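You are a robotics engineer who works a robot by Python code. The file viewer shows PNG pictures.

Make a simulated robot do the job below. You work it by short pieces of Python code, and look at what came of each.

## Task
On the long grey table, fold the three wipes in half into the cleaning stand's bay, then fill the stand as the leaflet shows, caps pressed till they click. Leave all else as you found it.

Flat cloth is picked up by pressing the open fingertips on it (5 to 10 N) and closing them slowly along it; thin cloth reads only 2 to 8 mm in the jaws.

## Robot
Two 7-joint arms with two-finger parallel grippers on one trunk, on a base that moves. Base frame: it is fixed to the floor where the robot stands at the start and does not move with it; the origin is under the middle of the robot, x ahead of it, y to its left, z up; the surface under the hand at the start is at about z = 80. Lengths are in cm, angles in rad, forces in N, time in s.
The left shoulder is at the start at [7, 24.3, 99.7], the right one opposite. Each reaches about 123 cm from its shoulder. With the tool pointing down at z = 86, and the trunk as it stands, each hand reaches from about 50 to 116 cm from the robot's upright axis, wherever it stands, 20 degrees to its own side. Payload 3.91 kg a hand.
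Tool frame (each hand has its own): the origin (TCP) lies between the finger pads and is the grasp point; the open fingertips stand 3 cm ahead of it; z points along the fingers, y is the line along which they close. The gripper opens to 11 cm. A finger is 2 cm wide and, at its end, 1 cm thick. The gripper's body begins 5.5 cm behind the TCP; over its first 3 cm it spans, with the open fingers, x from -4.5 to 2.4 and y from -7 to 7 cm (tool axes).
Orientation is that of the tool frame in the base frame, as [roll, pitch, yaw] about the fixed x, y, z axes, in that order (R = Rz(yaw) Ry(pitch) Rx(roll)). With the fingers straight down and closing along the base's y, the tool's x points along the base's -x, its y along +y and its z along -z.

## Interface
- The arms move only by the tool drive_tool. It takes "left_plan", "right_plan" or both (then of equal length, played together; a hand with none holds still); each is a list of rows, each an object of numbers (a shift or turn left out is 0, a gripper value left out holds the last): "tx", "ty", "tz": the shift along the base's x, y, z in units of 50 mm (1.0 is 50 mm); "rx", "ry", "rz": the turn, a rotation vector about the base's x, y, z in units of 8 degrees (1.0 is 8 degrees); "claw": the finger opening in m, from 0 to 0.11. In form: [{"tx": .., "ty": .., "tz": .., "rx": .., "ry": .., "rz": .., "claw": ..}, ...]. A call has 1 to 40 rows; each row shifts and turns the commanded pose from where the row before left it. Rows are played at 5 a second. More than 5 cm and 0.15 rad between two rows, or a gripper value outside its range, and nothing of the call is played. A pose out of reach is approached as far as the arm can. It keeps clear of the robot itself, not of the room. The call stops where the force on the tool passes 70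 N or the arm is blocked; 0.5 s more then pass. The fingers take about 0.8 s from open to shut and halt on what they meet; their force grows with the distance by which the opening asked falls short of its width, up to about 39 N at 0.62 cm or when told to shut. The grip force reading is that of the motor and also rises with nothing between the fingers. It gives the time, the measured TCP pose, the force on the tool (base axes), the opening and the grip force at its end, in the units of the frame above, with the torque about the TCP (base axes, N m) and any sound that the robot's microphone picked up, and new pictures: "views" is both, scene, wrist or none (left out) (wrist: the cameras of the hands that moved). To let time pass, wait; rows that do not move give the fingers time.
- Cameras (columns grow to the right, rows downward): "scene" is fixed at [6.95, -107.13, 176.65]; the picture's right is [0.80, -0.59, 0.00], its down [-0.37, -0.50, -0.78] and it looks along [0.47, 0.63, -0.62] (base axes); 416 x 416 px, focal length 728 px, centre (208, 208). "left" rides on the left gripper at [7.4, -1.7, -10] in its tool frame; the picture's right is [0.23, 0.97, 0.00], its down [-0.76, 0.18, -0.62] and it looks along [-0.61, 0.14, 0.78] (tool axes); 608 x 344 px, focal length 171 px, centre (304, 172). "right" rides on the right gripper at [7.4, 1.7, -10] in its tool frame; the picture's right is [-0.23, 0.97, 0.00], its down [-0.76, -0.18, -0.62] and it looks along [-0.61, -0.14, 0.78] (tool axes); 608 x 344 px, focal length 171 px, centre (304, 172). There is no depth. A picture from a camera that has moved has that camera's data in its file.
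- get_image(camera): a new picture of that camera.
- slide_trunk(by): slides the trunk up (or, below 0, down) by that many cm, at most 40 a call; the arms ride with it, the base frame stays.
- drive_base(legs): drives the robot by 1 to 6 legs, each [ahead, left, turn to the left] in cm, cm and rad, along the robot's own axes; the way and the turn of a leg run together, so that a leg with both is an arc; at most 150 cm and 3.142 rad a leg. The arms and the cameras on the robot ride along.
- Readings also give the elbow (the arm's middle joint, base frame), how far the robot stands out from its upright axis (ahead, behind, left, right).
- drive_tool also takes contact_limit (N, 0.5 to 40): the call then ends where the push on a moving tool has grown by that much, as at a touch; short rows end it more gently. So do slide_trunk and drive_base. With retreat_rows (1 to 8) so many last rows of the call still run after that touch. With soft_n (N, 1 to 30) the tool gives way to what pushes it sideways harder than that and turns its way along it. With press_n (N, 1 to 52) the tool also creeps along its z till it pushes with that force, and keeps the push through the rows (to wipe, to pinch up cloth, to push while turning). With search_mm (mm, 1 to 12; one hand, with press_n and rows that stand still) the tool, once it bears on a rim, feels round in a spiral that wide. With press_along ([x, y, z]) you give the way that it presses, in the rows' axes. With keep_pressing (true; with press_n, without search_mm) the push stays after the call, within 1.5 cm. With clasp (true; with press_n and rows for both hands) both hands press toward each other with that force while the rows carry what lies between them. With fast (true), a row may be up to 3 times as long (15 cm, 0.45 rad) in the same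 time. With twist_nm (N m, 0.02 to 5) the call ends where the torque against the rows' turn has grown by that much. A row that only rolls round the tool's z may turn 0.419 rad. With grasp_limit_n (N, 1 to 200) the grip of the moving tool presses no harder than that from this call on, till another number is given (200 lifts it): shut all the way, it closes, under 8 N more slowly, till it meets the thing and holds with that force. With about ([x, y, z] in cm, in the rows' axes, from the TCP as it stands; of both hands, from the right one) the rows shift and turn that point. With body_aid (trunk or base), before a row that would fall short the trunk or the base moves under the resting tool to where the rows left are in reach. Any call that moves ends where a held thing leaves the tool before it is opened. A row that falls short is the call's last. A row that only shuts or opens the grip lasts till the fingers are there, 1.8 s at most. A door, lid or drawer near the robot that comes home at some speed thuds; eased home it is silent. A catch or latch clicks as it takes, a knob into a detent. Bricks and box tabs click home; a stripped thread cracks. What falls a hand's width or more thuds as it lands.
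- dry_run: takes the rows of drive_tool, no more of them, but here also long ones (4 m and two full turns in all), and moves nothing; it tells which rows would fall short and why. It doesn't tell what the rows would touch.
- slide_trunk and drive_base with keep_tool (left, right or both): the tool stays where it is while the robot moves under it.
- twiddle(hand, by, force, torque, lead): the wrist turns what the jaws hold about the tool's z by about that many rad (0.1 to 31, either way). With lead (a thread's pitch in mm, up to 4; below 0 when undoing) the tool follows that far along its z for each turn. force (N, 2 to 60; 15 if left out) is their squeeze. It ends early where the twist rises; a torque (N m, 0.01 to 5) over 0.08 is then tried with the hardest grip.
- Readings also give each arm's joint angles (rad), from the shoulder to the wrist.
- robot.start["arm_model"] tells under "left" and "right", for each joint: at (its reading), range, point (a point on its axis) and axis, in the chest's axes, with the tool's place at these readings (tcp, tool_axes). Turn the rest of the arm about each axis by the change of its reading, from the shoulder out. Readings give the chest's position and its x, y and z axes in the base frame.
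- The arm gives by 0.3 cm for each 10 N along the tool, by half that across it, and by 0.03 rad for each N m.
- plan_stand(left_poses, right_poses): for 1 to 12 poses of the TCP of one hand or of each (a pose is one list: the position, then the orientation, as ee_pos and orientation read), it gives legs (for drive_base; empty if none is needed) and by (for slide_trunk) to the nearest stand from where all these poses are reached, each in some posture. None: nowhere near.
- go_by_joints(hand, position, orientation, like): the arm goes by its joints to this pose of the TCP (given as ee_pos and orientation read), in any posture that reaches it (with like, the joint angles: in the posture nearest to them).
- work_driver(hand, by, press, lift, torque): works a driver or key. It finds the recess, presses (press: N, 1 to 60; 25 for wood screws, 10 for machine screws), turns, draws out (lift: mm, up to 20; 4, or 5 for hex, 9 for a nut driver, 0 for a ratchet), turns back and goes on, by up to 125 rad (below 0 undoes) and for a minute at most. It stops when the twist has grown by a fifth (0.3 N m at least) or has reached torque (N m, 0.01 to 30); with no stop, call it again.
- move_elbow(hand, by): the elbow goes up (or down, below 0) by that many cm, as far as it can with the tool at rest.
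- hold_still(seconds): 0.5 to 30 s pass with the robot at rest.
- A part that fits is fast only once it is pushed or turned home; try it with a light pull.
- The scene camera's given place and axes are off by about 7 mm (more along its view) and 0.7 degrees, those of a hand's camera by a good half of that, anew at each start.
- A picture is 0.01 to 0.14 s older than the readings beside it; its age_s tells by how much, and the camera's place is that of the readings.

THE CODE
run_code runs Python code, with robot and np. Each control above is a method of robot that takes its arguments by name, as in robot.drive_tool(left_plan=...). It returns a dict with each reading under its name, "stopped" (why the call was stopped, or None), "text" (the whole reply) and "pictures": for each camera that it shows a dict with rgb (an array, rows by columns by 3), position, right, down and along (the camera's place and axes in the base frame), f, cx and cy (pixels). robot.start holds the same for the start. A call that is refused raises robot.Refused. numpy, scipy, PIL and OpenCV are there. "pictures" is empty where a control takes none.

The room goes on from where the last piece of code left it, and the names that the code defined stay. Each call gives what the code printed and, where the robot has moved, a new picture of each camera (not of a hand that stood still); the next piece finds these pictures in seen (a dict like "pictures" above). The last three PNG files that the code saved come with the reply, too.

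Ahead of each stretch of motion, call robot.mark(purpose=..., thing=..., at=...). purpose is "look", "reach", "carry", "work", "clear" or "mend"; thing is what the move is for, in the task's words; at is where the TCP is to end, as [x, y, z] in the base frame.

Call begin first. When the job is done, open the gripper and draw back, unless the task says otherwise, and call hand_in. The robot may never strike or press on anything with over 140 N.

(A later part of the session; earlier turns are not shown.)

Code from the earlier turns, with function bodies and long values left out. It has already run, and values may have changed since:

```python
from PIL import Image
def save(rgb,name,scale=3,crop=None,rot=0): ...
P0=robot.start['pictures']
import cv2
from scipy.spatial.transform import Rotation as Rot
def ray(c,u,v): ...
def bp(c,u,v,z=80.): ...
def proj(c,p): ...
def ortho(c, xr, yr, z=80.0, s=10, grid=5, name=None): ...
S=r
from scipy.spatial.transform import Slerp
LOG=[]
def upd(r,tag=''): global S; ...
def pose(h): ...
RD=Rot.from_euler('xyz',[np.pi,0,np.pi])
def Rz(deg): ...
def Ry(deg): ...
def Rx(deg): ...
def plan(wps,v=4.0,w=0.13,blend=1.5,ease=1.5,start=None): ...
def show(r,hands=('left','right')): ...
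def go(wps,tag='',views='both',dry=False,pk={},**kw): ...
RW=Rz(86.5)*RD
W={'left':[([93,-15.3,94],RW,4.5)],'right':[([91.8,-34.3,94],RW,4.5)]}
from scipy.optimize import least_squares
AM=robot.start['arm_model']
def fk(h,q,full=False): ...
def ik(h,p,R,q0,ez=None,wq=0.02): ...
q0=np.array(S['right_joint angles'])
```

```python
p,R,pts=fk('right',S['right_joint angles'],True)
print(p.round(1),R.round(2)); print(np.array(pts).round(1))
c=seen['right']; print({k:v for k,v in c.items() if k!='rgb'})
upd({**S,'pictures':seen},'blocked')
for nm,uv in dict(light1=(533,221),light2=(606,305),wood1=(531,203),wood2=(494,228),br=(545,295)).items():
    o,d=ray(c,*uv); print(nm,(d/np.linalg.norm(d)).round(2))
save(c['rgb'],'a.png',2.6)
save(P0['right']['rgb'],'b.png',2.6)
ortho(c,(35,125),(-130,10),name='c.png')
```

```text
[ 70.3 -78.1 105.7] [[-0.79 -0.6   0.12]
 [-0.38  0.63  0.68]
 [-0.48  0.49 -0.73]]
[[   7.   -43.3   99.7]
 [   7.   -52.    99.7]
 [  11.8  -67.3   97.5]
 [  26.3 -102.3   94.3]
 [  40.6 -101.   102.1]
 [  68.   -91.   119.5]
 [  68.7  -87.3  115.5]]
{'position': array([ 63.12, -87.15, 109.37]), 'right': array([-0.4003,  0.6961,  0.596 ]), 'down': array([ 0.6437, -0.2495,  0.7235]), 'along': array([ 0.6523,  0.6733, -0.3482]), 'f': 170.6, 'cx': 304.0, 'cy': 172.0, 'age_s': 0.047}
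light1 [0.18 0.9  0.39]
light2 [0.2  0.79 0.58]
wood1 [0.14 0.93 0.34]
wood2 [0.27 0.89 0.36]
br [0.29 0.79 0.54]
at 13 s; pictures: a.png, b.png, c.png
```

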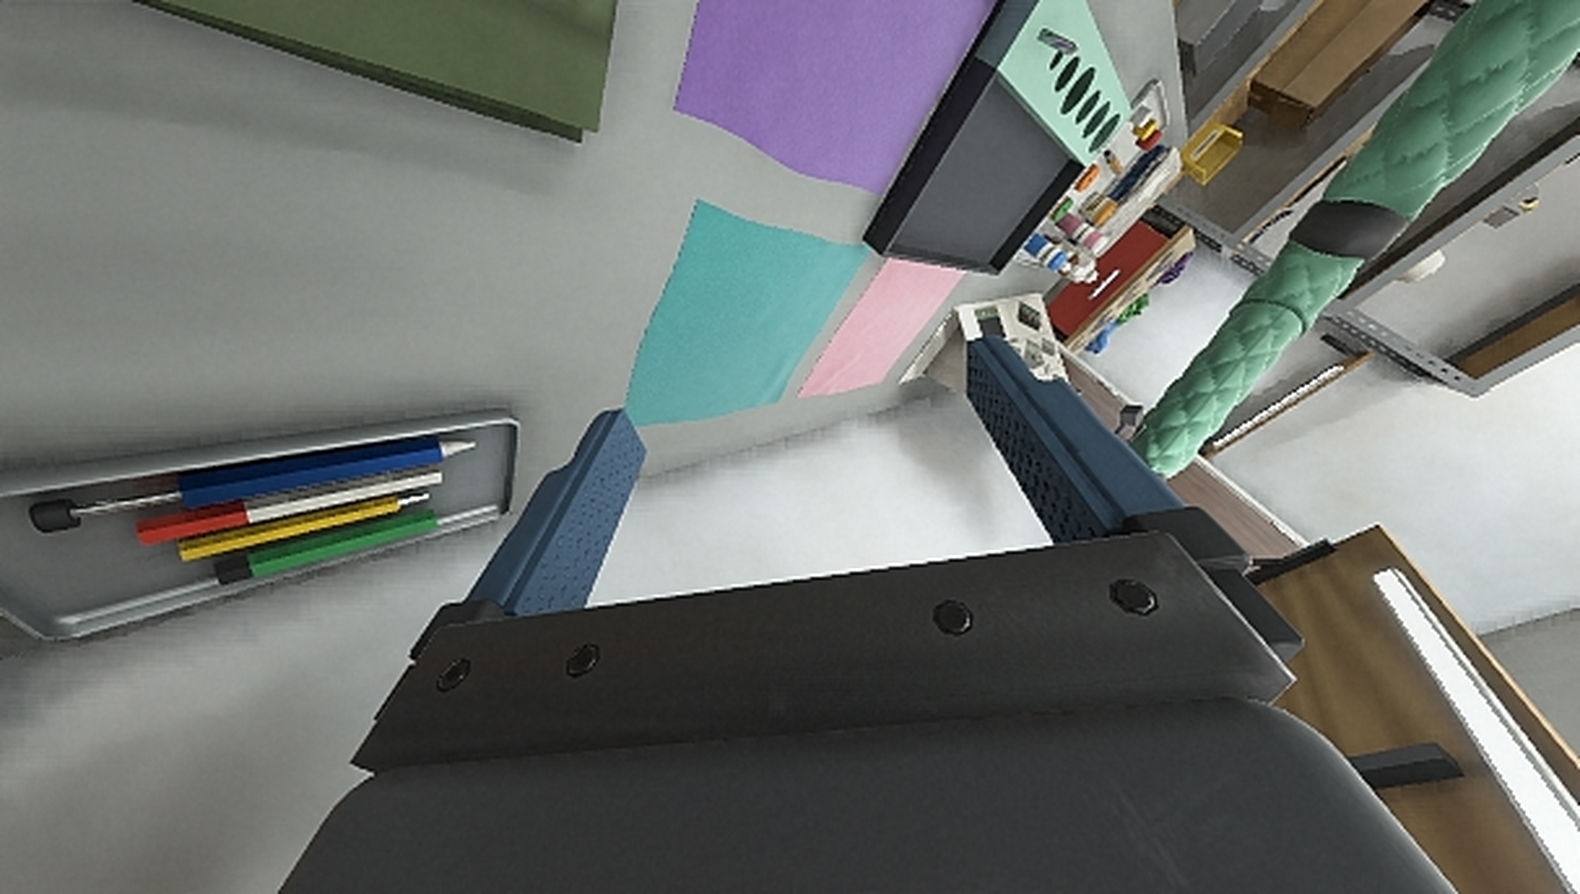

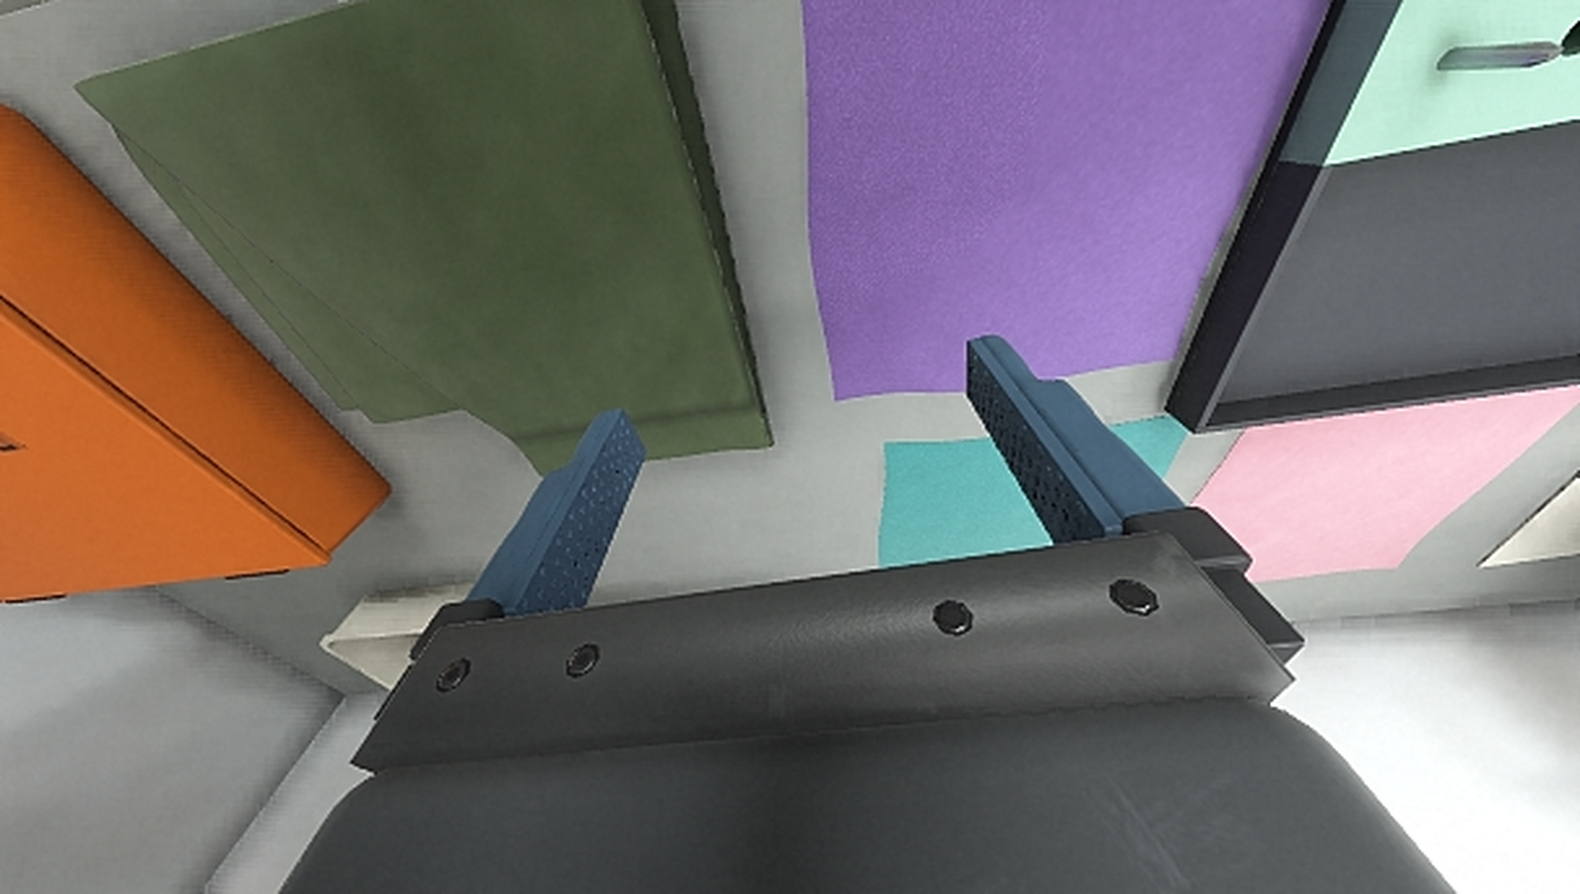

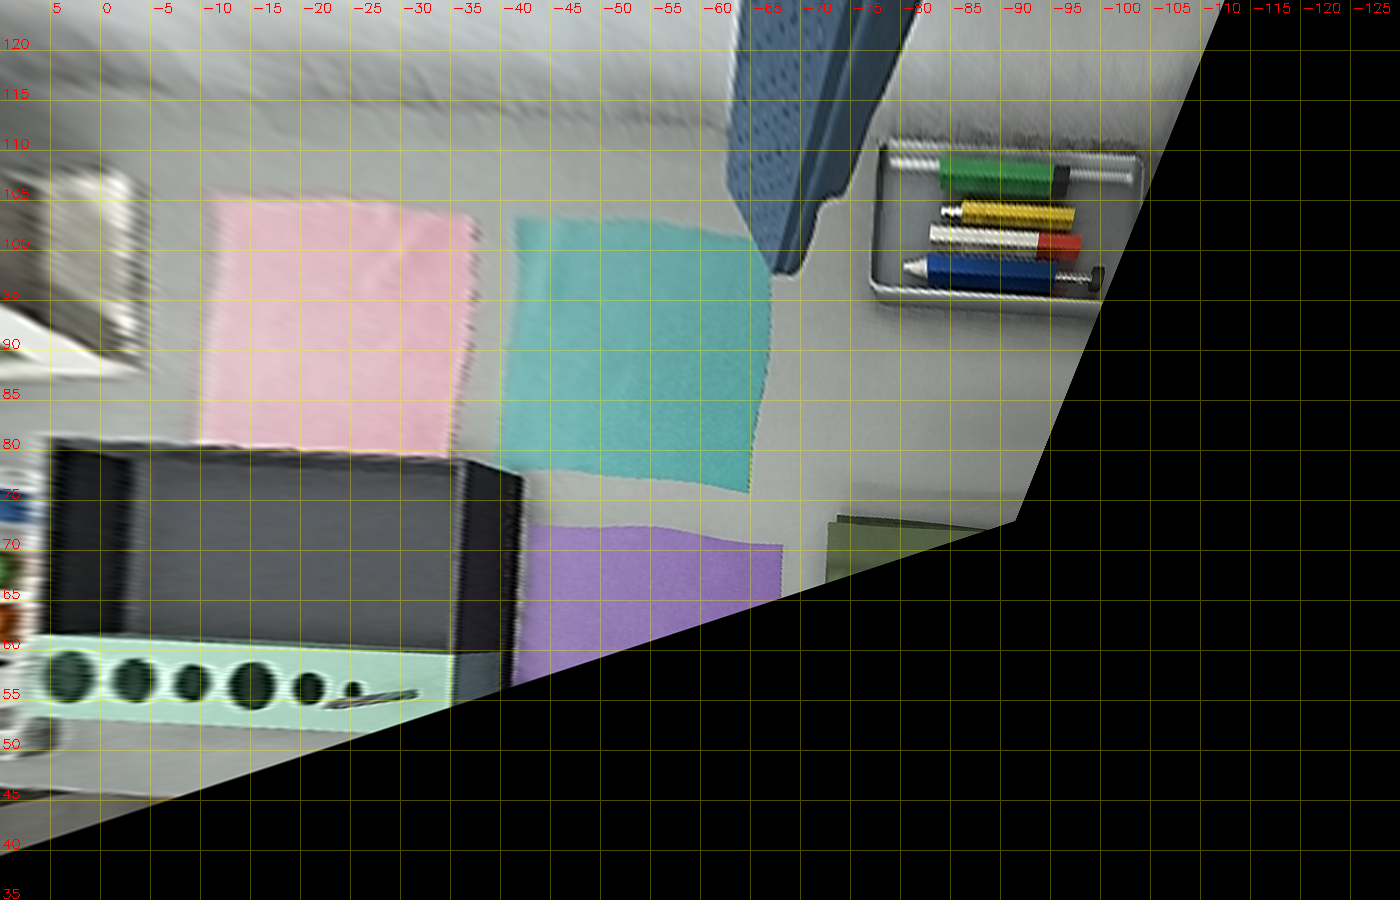

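```python
c=P0['right']
b=bp(c,150.5,188.5); print('bottom far corner',b)
for z in (85,88,90,92,95,100): print(z,proj(c,[b[0],b[1],z]).round(1))
print(bp(c,0,40),bp(c,20,50))
for z in (88,90,92,95): print(z,[bp(c,*uv,z).round(1) for uv in [(126,216),(0,115),(0,231),(0,170),(8,171)]])
q1=np.array(S['right_joint angles'])
for s in np.linspace(0,1.3,14):
    p,R,pts=fk('right',q0+(q1-q0)*s,True); print(round(s,1),pts[3].round(0),pts[4].round(0),pts[5].round(0),p.round(0))
save(c['rgb'],'a.png',5,(0,0,260,344))
save(seen['right']['rgb'],'b.png',6,(420,120,608,344))
```

```text
bottom far corner [  71.51436152 -110.78936895   80.        ]
85 [134.5 204.3]
88 [123.3 215.4]
90 [114.9 223.7]
92 [105.7 232.8]
95 [ 90.1 248.2]
100 [ 57.8 280.2]
[  42.46307851 -109.19801405   80.        ] [  43.93378618 -107.87662255   80.        ]
88 [array([  71.8, -110.4,   88. ]), array([  50.5, -108.3,   88. ]), array([  69.9, -143.3,   88. ]), array([  57.1, -120.2,   88. ]), array([  57.6, -119.2,   88. ])]
90 [array([  70. , -106.5,   90. ]), array([  50.6, -104.6,   90. ]), array([  68.3, -136.4,   90. ]), array([  56.6, -115.4,   90. ]), array([  57. , -114.5,   90. ])]
92 [array([  68.1, -102.7,   92. ]), array([  50.7, -100.9,   92. ]), array([  66.6, -129.6,   92. ]), array([  56.1, -110.7,   92. ]), array([  56.5, -109.8,   92. ])]
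95 [array([ 65.4, -96.8,  95. ]), array([ 50.9, -95.4,  95. ]), array([  64.1, -119.3,   95. ]), array([  55.4, -103.5,   95. ]), array([  55.7, -102.8,   95. ])]
0.0 [ 17. -98. 127.] [ 32. -90. 126.] [ 58. -69. 120.] [ 58. -69. 101.]
0.1 [  13. -100.  124.] [ 28. -94. 124.] [ 57. -75. 122.] [ 58. -74. 103.]
0.2 [  10. -102.  120.] [ 26. -98. 122.] [ 55. -81. 123.] [ 57. -79. 104.]
0.3 [   8. -104.  115.] [  24. -101.  118.] [ 54. -87. 122.] [ 57. -82. 104.]
0.4 [   7. -105.  111.] [  23. -103.  115.] [ 54. -91. 122.] [ 57. -85. 104.]
0.5 [   8. -106.  106.] [  24. -104.  111.] [ 54. -94. 120.] [ 58. -86. 103.]
0.6 [  10. -106.  102.] [  25. -105.  108.] [ 56. -96. 119.] [ 60. -87. 103.]
0.7 [  13. -106.   98.] [  28. -105.  105.] [ 58. -96. 118.] [ 62. -86. 103.]
0.8 [  17. -105.   96.] [  32. -105.  103.] [ 61. -96. 117.] [ 64. -84. 103.]
0.9 [  21. -104.   94.] [  36. -103.  102.] [ 64. -94. 118.] [ 67. -82. 104.]
1.0 [  26. -102.   94.] [  41. -101.  102.] [ 68. -91. 119.] [ 70. -78. 106.]
1.1 [  31. -100.   96.] [ 45. -98. 104.] [ 71. -87. 122.] [ 73. -74. 108.]
1.2 [ 36. -98.  98.] [ 49. -95. 107.] [ 74. -82. 126.] [ 75. -69. 112.]
1.3 [ 40. -95. 102.] [ 53. -91. 111.] [ 76. -76. 131.] [ 76. -64. 116.]
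at 13 s; pictures: a.png, b.png
```

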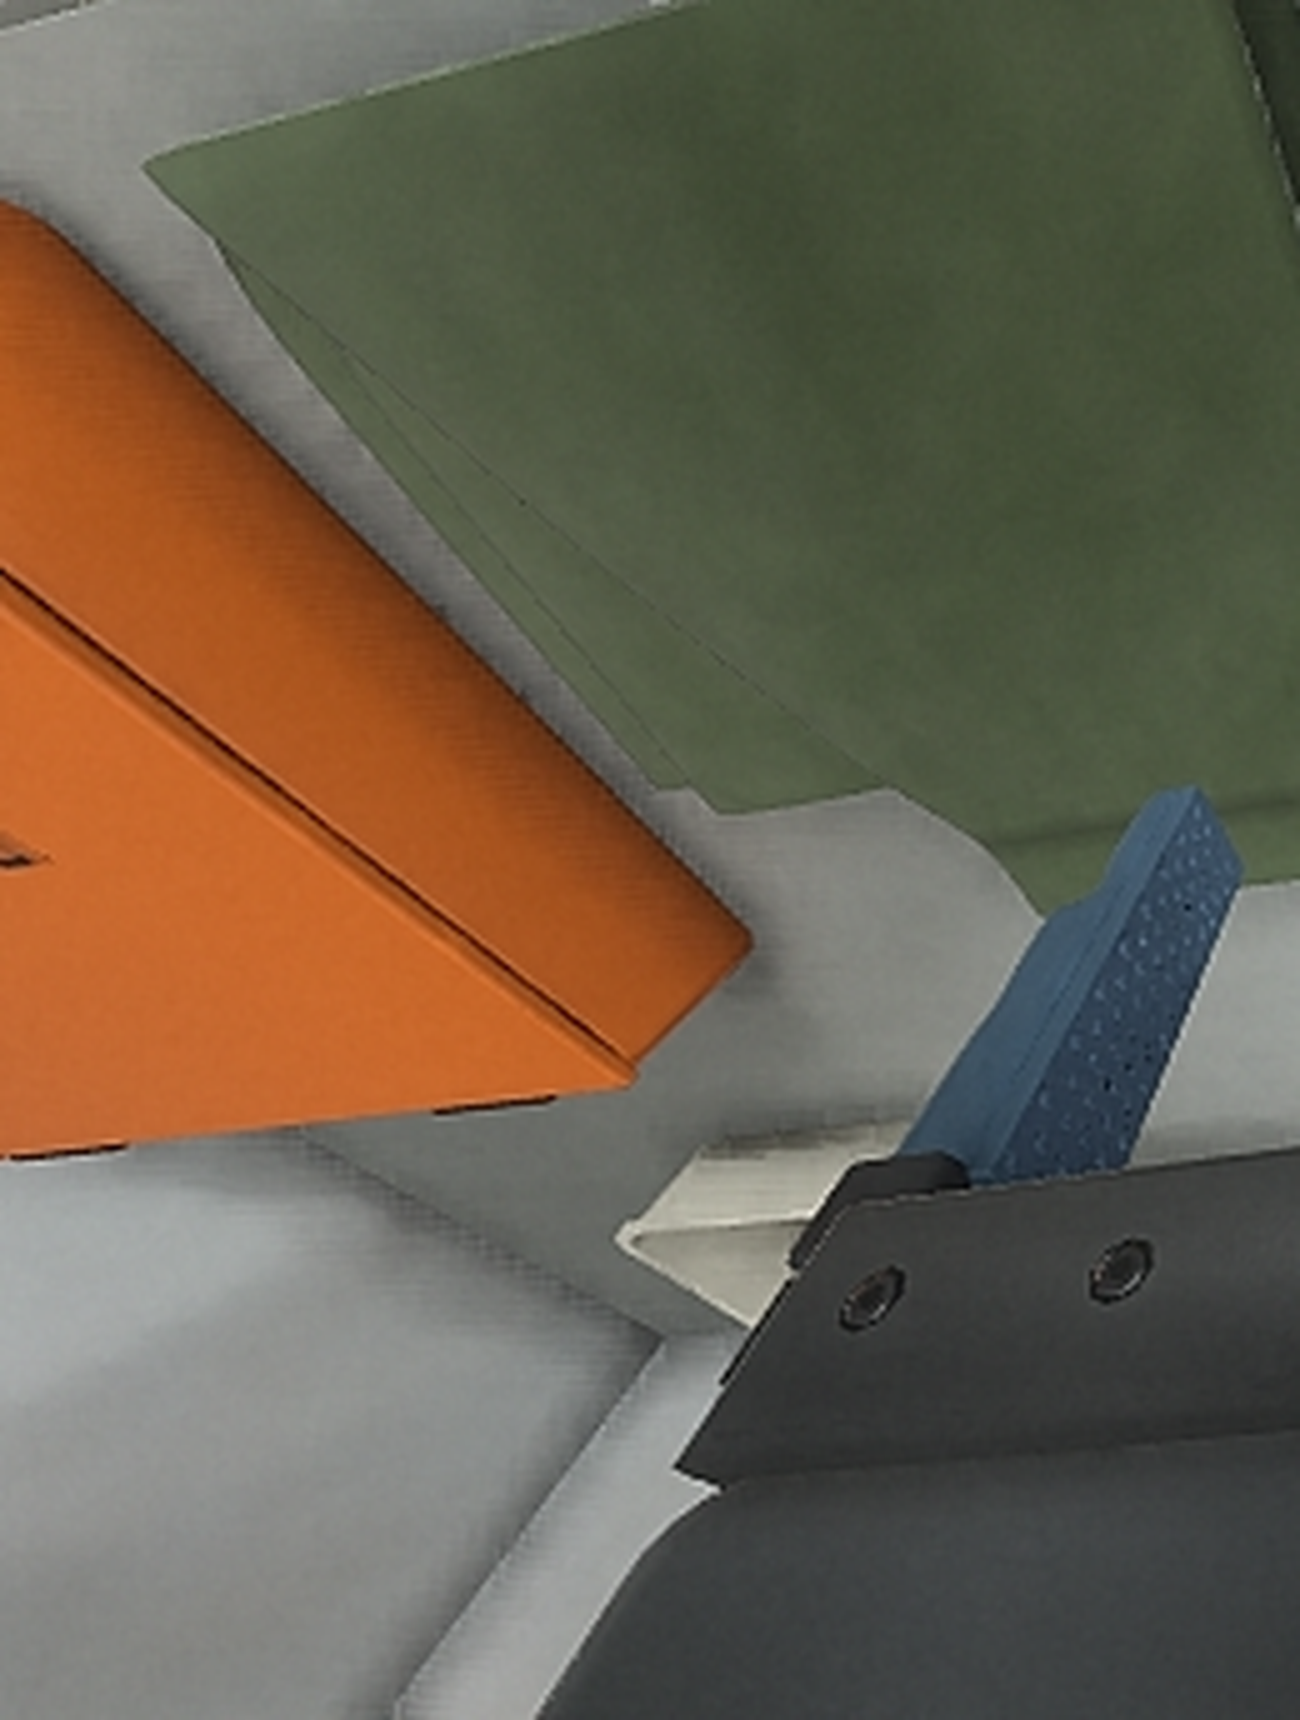

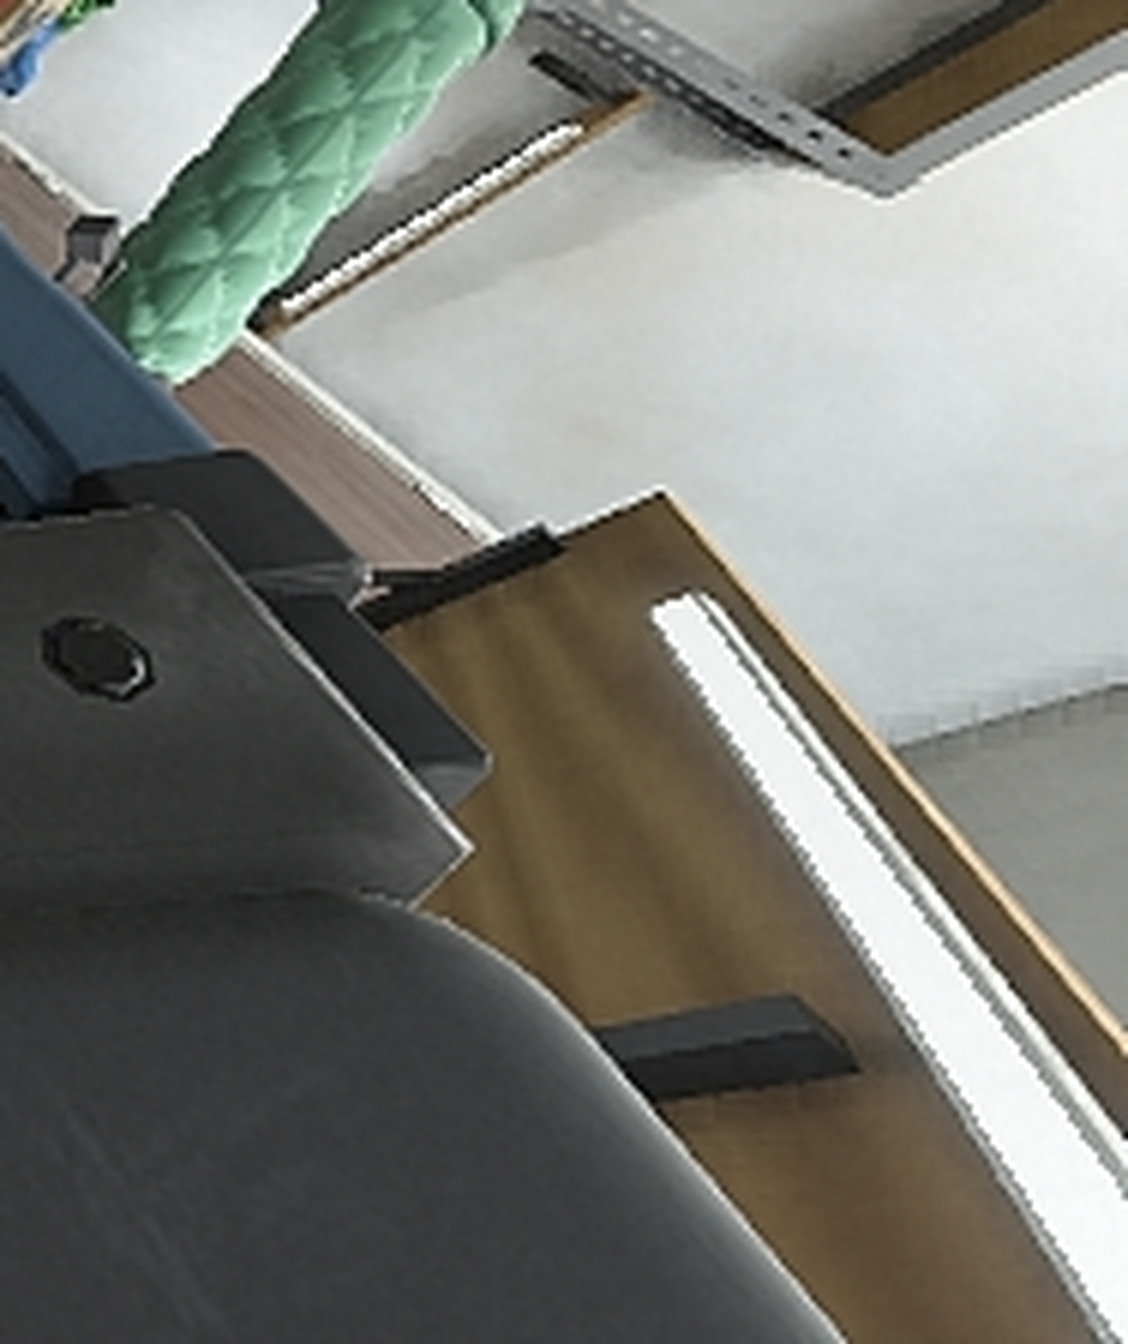

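```python
cB=dict(seen['right'])
p,R=pose('right')
robot.mark(purpose="mend",thing="right arm clear of what it touched",at=list(map(float,p+[-2,2,-9])))
r=go({'right':[(p+[-2,2,-9],None,None)]},tag='lower',pk=dict(v=2.5))
cC=r['pictures']['right']
save(cC['rgb'],'b.png',6,(420,120,608,344))
```

```text
t 15.3 stopped: None
right [69.03, -76.43, 95.91] [2.536, 0.496, -2.7] F [0.1, 0.1, -0.3] T [0.01, 0.0, 0.01] w 10.99 g 0.2 j [0.965, 1.318, -0.642, 1.801, 2.126, -1.477, -0.113] elb [21.4, -104.0, 93.1]
  > right joints allow a turn about the tool's z of: [3.142, -2.967]
  > stops so far: 1
at 15 s; pictures: scene, right, b.png
```

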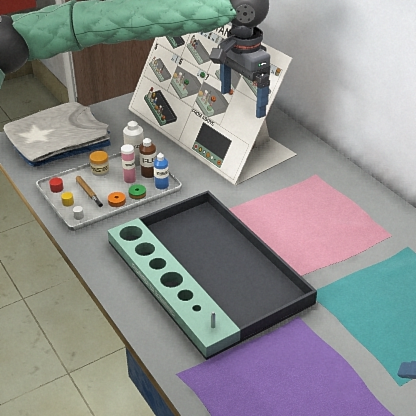

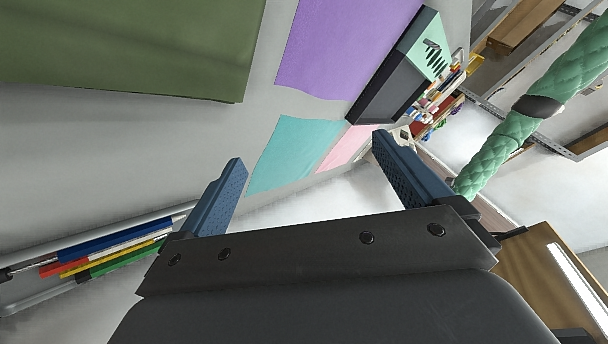

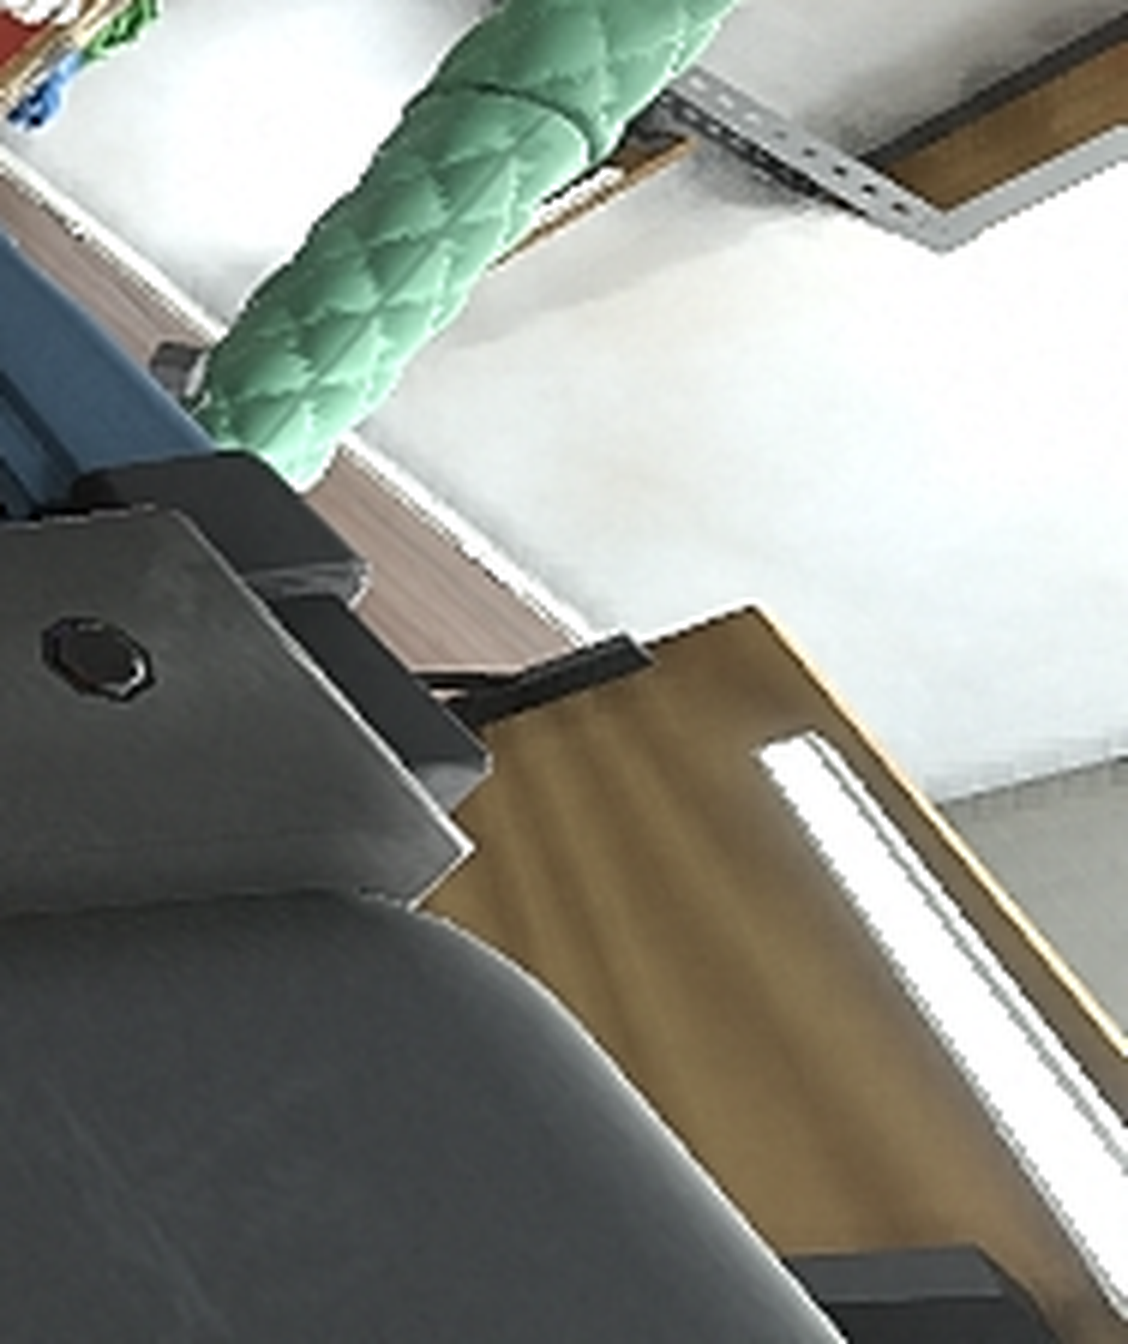

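```python
def tri(obs):
    A=np.zeros((3,3)); b=np.zeros(3); L=[]
    for c,(u,v) in obs:
        o,d=ray(c,u,v); d=d/np.linalg.norm(d); M=np.eye(3)-np.outer(d,d); A+=M; b+=M@o; L.append((o,M))
    x=np.linalg.solve(A,b); return x,[round(float(np.linalg.norm(M@(x-o))),2) for o,M in L]
f=lambda a,b:(420+a/6,120+b/6)
for nm,a,b in [('corner',(663,490),(753,603)),('light',(652,610),(755,752)),('br1',(541,526),(625,634)),('br2',(796,995),(978,1247))]:
    x,e=tri([(cB,f(*a)),(cC,f(*b))]); print(nm,x.round(1),e)
```

```text
corner [ 82.7  43.3 157.1] [0.05, 0.05]
light [ 85.2  19.4 154.8] [0.14, 0.14]
br1 [ 89.8  42.  155.6] [0.04, 0.04]
br2 [ 85.9 -17.6 155.2] [0.02, 0.02]
at 15 s; pictures: none, as the robot has not moved
```

```python
pr,Rr=pose('right'); pl_,Rl=pose('left')
Rm=Slerp([0,1],Rot.concatenate([Rr,RW]))(0.4)
W={'left':[([90.5,-8,99],Rz(25)*RD,8),([92.8,-15.0,94],RW,4.5)],'right':[([68,-58,94],Rm,8),([91.6,-34.0,94],RW,4.5)]}
pl=go(W,dry=True,pk=dict(v=3.0))
for s in np.linspace(0,1,5):
    R_=Slerp([0,1],Rot.concatenate([Rr,Rm]))(s); p_=pr+(np.array([68,-58,94])-pr)*s; print((p_-19*R_.as_matrix()[:,2]).round(0))
```

```text
19 rows: every row is in reach
[ 67. -89. 110.]
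[ 67. -84. 110.]
[ 68. -78. 110.]
[ 68. -72. 111.]
[ 68. -67. 111.]
at 15 s; pictures: scene
```

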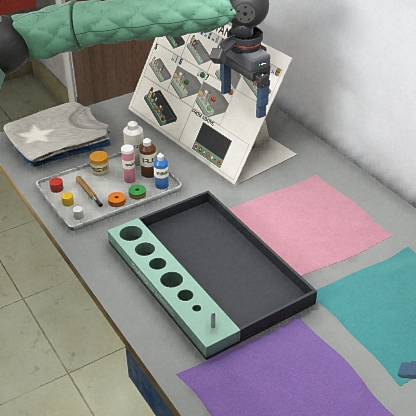

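```python
robot.mark(purpose="reach",thing="pink wipe",at=[91.6,-34.0,94])
r=go(W,tag='pink_hover',pk=dict(v=3.0))
ortho(r['pictures']['right'],(50,115),(-70,10),s=14,name='a.png')
ortho(r['pictures']['left'],(50,115),(-50,30),s=14,name='b.png')
```

```text
t 20.3 stopped: None
left [92.63, -14.92, 94.1] [3.14, 0.0, -1.632] F [0.0, 0.0, 0.1] T [0.0, 0.01, -0.01] w 4.61 g 0.1 j [1.817, 0.506, -1.693, 1.337, 1.772, -1.611, 2.334] elb [54.8, 19.2, 111.1]
right [91.55, -34.09, 93.98] [3.14, 0.004, -1.634] F [-0.1, -0.1, 0.1] T [0.0, -0.01, 0.01] w 4.61 g 0.0 j [1.588, 0.405, -1.312, 1.332, 1.517, -1.822, -0.59] elb [58.0, -70.3, 101.4]
  > left joints allow a turn about the tool's z of: [5.236, -0.698]
  > right joints allow a turn about the tool's z of: [3.665, -2.269]
  > the right forearm leant on something, up to 7 N
  > stops so far: 1
at 20 s; pictures: scene, right, left, a.png, b.png
```

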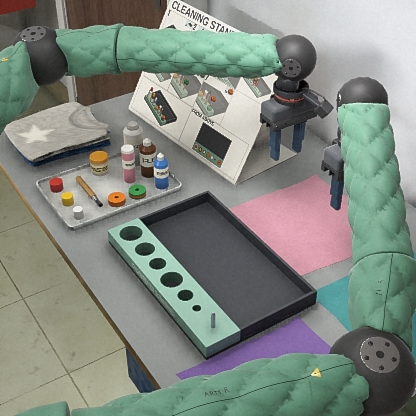

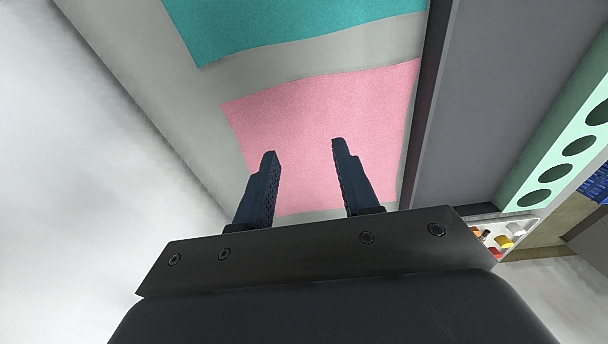

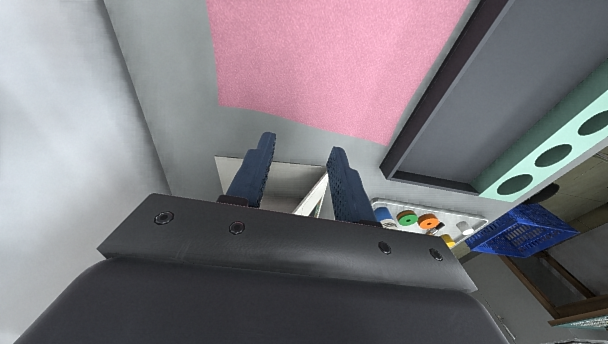

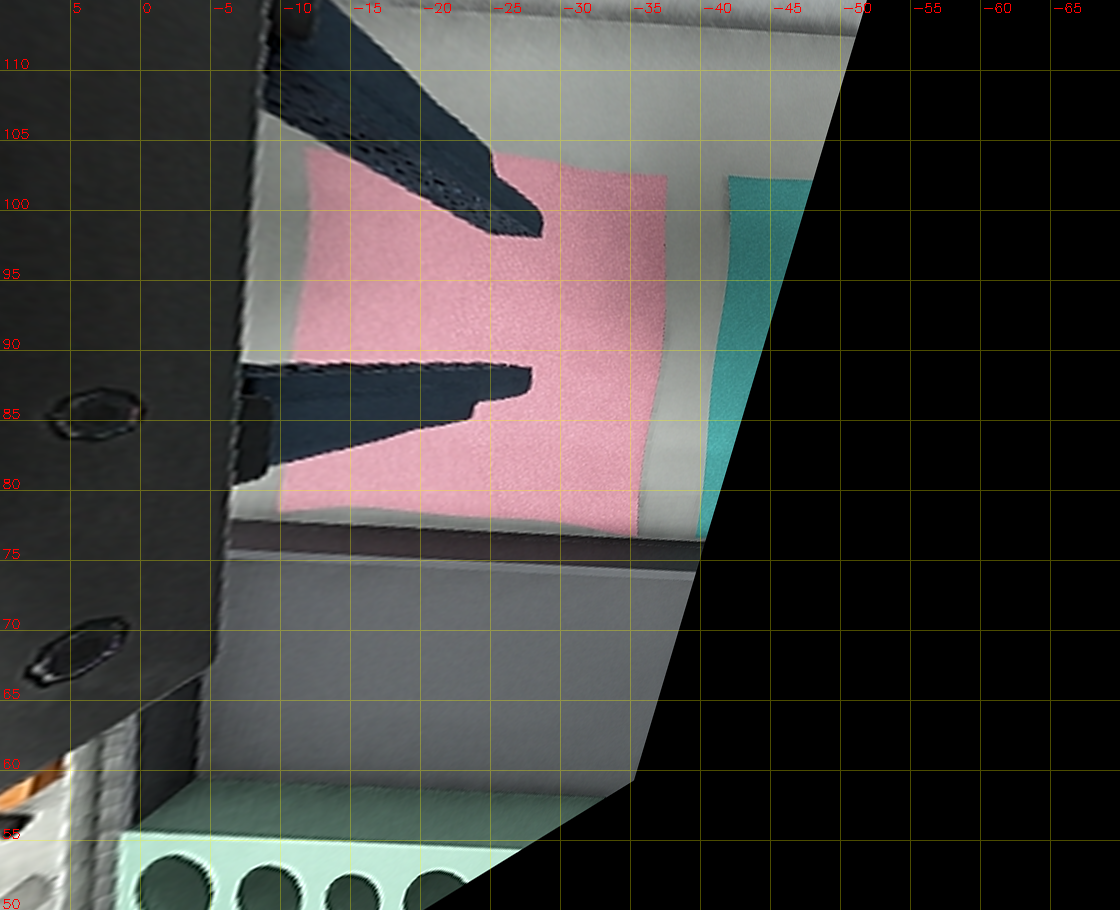

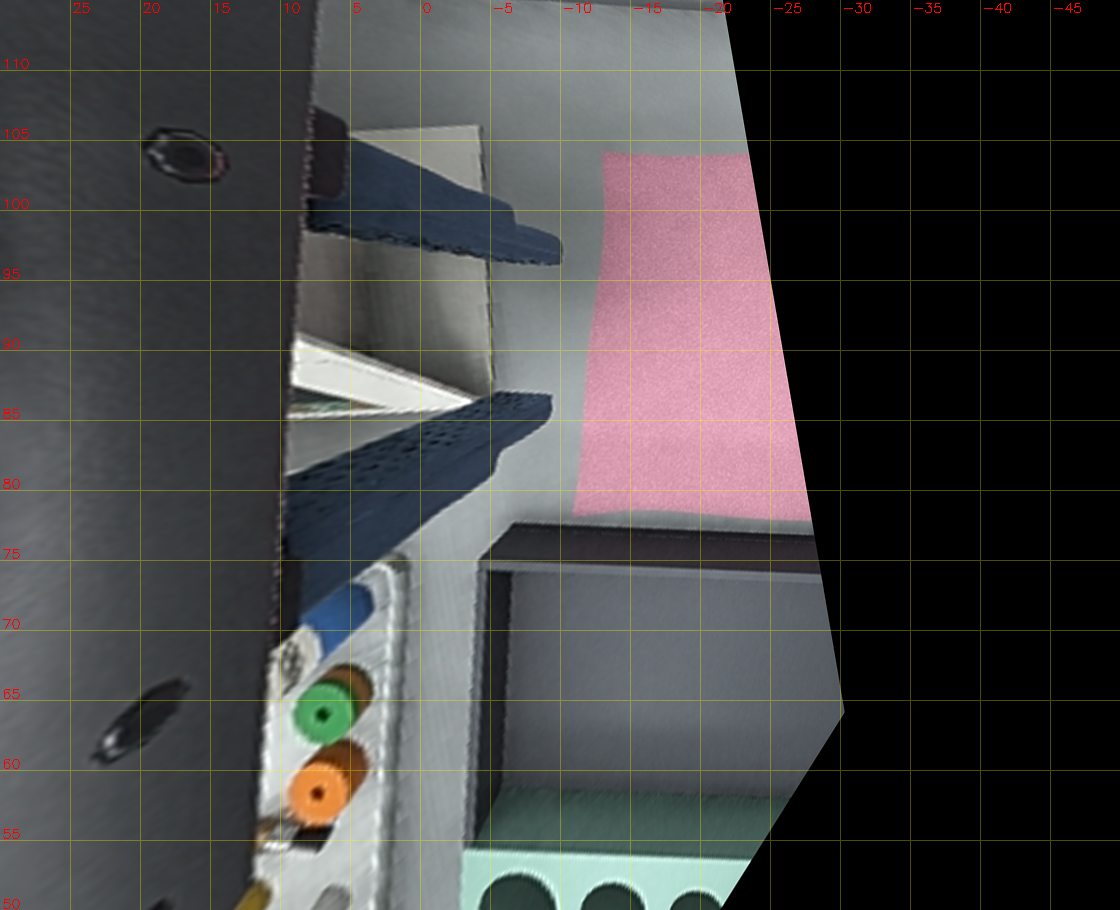

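```python
for i,d in enumerate(LOG): print(i,d['cam'],d['tag'],np.round(d['position'],1))
PT={'pFL':[104.3,-12.6,81],'pFR':[102,-37.7,81],'pNR':[77.3,-35.7,81],'pNL':[78.9,-11.2,81],
    'tFL':[101.8,-42,81],'tFR':[99.5,-67,81],'tNR':[75.5,-65.3,81],'tNL':[77.4,-40.5,81],
    'uFL':[72,-44,81],'uFR':[70.3,-68.6,81],'uNL':[48.6,-42.5,81],'uNR':[46.5,-67,81],
    'lfR':[88,-5.8,81],'lfB':[106,-4.5,81],'lfL':[86,36,81]}
def chroma(rgb):
    lab=cv2.cvtColor(np.ascontiguousarray(rgb).astype(np.uint8),cv2.COLOR_RGB2LAB).astype(np.float32)
    return np.hypot(lab[...,1]-128,lab[...,2]-128)
def montage(items,name,half=10,sc=8,cols=8):
    tiles=[]
    for lab,c,(u,v) in items:
        M=np.array([[sc,0,(half-u+0.5)*sc-0.5],[0,sc,(half-v+0.5)*sc-0.5]],np.float32)
        t=cv2.warpAffine(np.ascontiguousarray(c['rgb']).astype(np.uint8),M,(2*half*sc,2*half*sc),flags=cv2.INTER_CUBIC)
        m=half*sc
        for a,b in [((m-14,m),(m-4,m)),((m+4,m),(m+14,m)),((m,m-14),(m,m-4)),((m,m+4),(m,m+14))]: cv2.line(t,a,b,(255,0,0),1)
        cv2.putText(t,lab,(2,12),0,0.45,(255,255,0),1); tiles.append(np.pad(t,((1,1),(1,1),(0,0))))
    while len(tiles)%cols: tiles.append(np.zeros_like(tiles[0]))
    Image.fromarray(np.vstack([np.hstack(tiles[i:i+cols]) for i in range(0,len(tiles),cols)])).save(name)
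items=[];CAND={}
use=[i for i,d in enumerate(LOG) if d['cam']!='scene']+[[i for i,d in enumerate(LOG) if d['cam']=='scene' and d['tag']=='lower'][0]]
for i in use:
    c=LOG[i]; H,Wd=c['rgb'].shape[:2]; ch=cv2.GaussianBlur(chroma(c['rgb']),(0,0),0.7)
    for k,p in PT.items():
        if (np.array(p)-c['position'])@c['along']<=0: continue
        u,v=proj(c,p)
        if 3<u<Wd-3 and 3<v<H-3 and (c['cam']=='scene' or v<235 or u<120):
            items.append((f'{i} {k}',c,(u,v))); CAND[(i,k)]=(u,v)
print(len(items)); montage(items,'a.png',half=12,sc=7,cols=9)
```

```text
0 scene start [   7.  -107.1  176.6]
1 right start [ 51.6 -67.7 110. ]
2 left start [ 83.   -4.7 111.3]
3 scene base [   7.  -107.1  176.6]
4 scene blocked [   7.  -107.1  176.6]
5 right blocked [ 63.1 -87.2 109.4]
6 left blocked [ 82.9  -4.7 111.4]
7 scene lower [   7.  -107.1  176.6]
8 right lower [ 61.  -85.  100.5]
9 scene pink_hover [   7.  -107.1  176.6]
10 right pink_hover [ 89.4 -41.4 104. ]
11 left pink_hover [ 93.9 -22.3 104.2]
70
at 20 s; pictures: a.png
```

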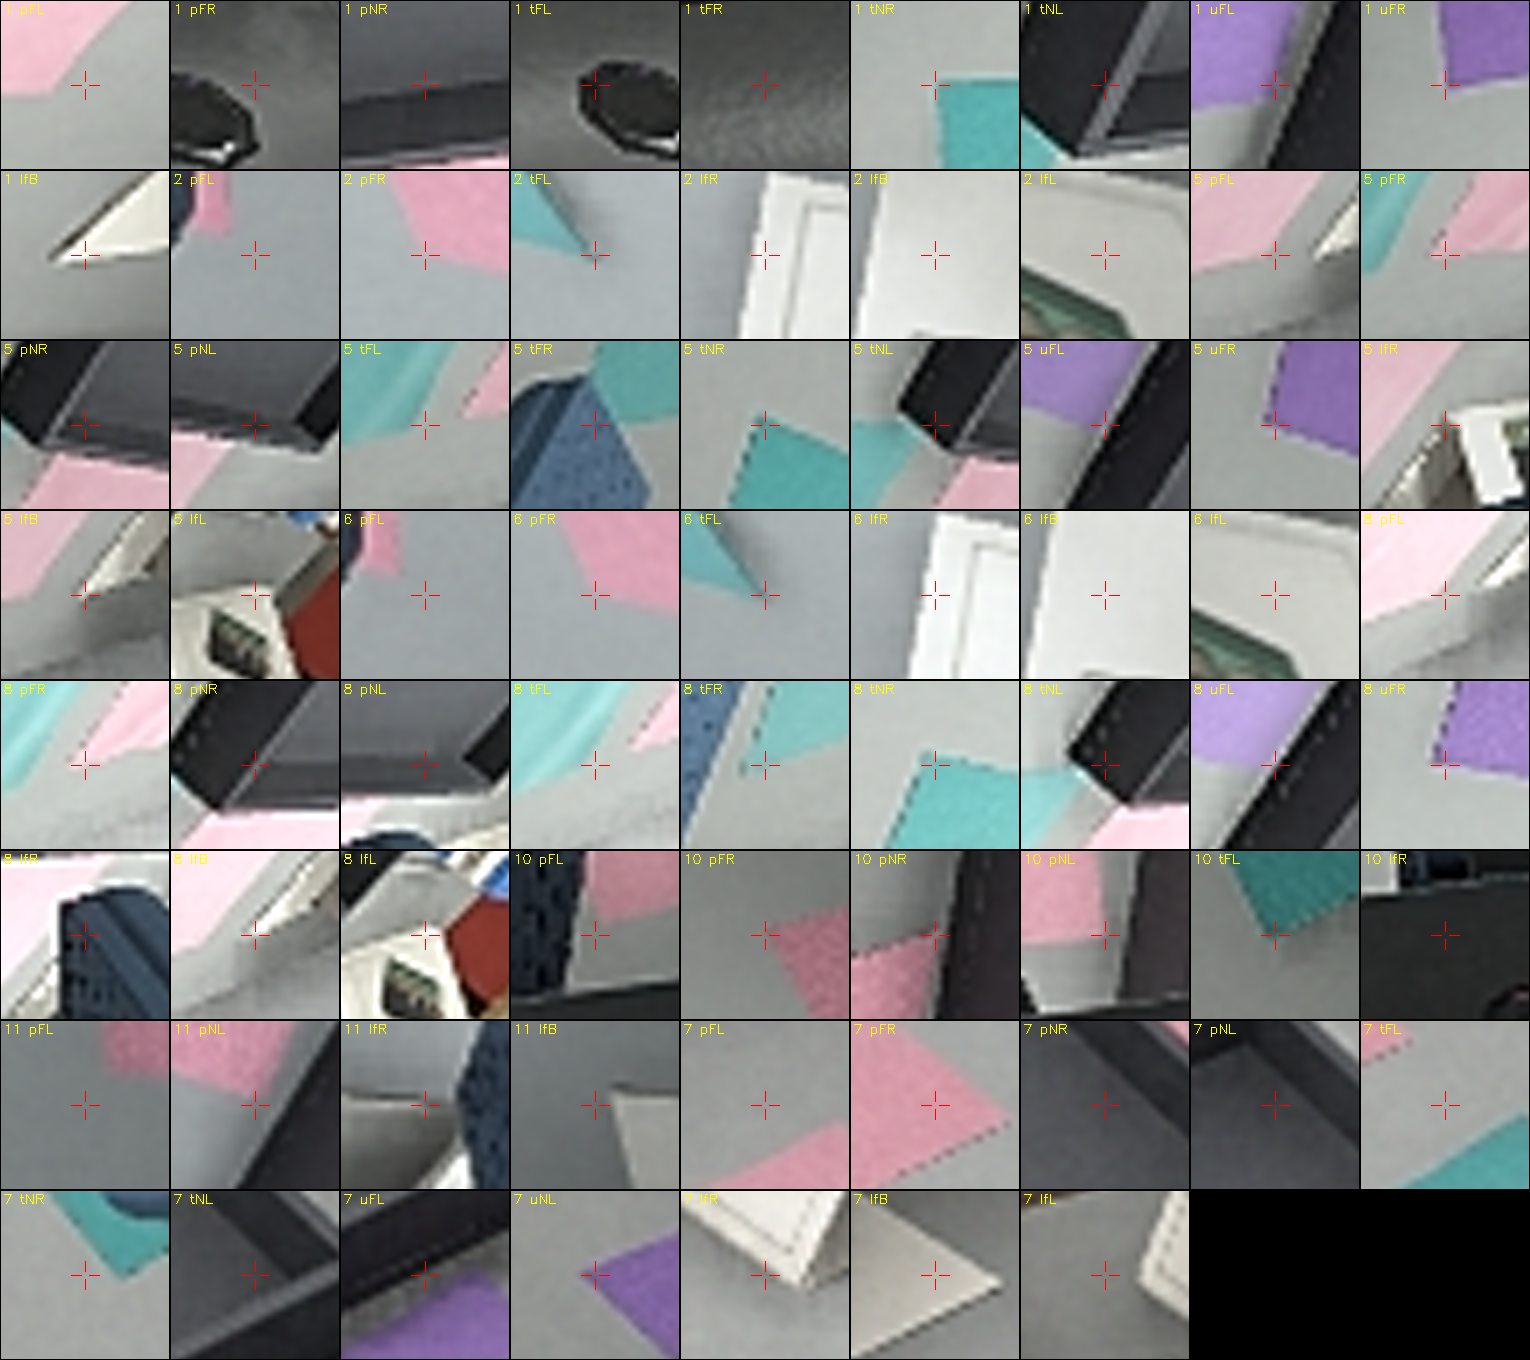

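```python
OBS=[]
def addm(i,k,xy,cxy,sc=7):
    u,v=CAND[(i,k)]; OBS.append((i,k,u+(xy[0]-cxy[0])/sc,v+(xy[1]-cxy[1])/sc))
for a in [(1,'pFL',(50,94),(85,85)),(1,'tNR',(935,80),(935,85)),(1,'uFL',(1267,103),(1275,85)),(1,'uFR',(1449,91),(1445,85)),(1,'lfB',(51,264),(85,255)),
(2,'pFL',(232,237),(255,255)),(2,'pFR',(420,260),(425,255)),(2,'tFL',(593,257),(595,255)),(5,'pFL',(1268,254),(1275,255)),(5,'pFR',(1428,255),(1445,255)),
(5,'tFL',(412,428),(425,425)),(5,'tNR',(758,414),(765,425)),(5,'uFL',(1098,428),(1105,425)),(5,'uFR',(1265,426),(1275,425)),(5,'lfB',(78,603),(85,595)),
(8,'pFR',(66,768),(85,765)),(8,'tFR',(744,775),(765,765)),(8,'tNR',(925,752),(935,765)),(8,'uFL',(1267,769),(1275,765)),(8,'uFR',(1433,766),(1445,765)),
(10,'pFR',(765,933),(765,935)),(10,'pNR',(940,931),(935,935)),(10,'pNL',(1106,941),(1105,935)),(10,'tFL',(1275,939),(1275,935)),
(11,'pFL',(104,1070),(85,1105)),(11,'pNL',(267,1101),(255,1105)),(11,'lfB',(609,1088),(595,1105)),(7,'pFL',(838,1121),(765,1105)),(7,'pFR',(1014,1121),(935,1105)),(7,'tFL',(1524,1112),(1445,1105)),
(7,'tNR',(124,1282),(85,1275)),(7,'uFL',(476,1268),(425,1275)),(7,'uNL',(578,1274),(595,1275)),(7,'lfR',(803,1290),(765,1275)),(7,'lfB',(1004,1283),(935,1275)),(7,'lfL',(1137,1279),(1105,1275))]: addm(*a)
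def toolpt(c,p): return c['ee']+Rot.from_euler('xyz',c['ori']).apply(p)
items=[];FC={}
for i in (5,10,2,11):
    c=LOG[i]
    for sy in (-1,1):
        uv=proj(c,toolpt(c,[0,sy*c['width']/2,3])); FC[(i,sy)]=uv
        print(i,sy,[(proj(c,toolpt(c,[sx,sy*c['width']/2,3]))-uv).round(1) for sx in (1,-1)])
        cc=dict(c); cc['rgb']=(255*(c['rgb']/255.)**0.6).astype(np.uint8)
        items.append((f'{i} {sy}',cc,uv))
montage(items,'a.png',half=20,sc=10,cols=4)
```

```text
5 -1 [array([-4.9, -9.1]), array([4.5, 8.4])]
5 1 [array([  0. , -11.3]), array([-0. , 10.3])]
10 -1 [array([-3.7, -9.7]), array([3.4, 9. ])]
10 1 [array([ -1.6, -10.6]), array([1.5, 9.8])]
2 -1 [array([ -0. , -11.3]), array([ 0. , 10.4])]
2 1 [array([ 4.9, -9.2]), array([-4.5,  8.5])]
11 -1 [array([  1.6, -10.6]), array([-1.5,  9.8])]
11 1 [array([ 3.7, -9.7]), array([-3.4,  9. ])]
at 20 s; pictures: a.png
```

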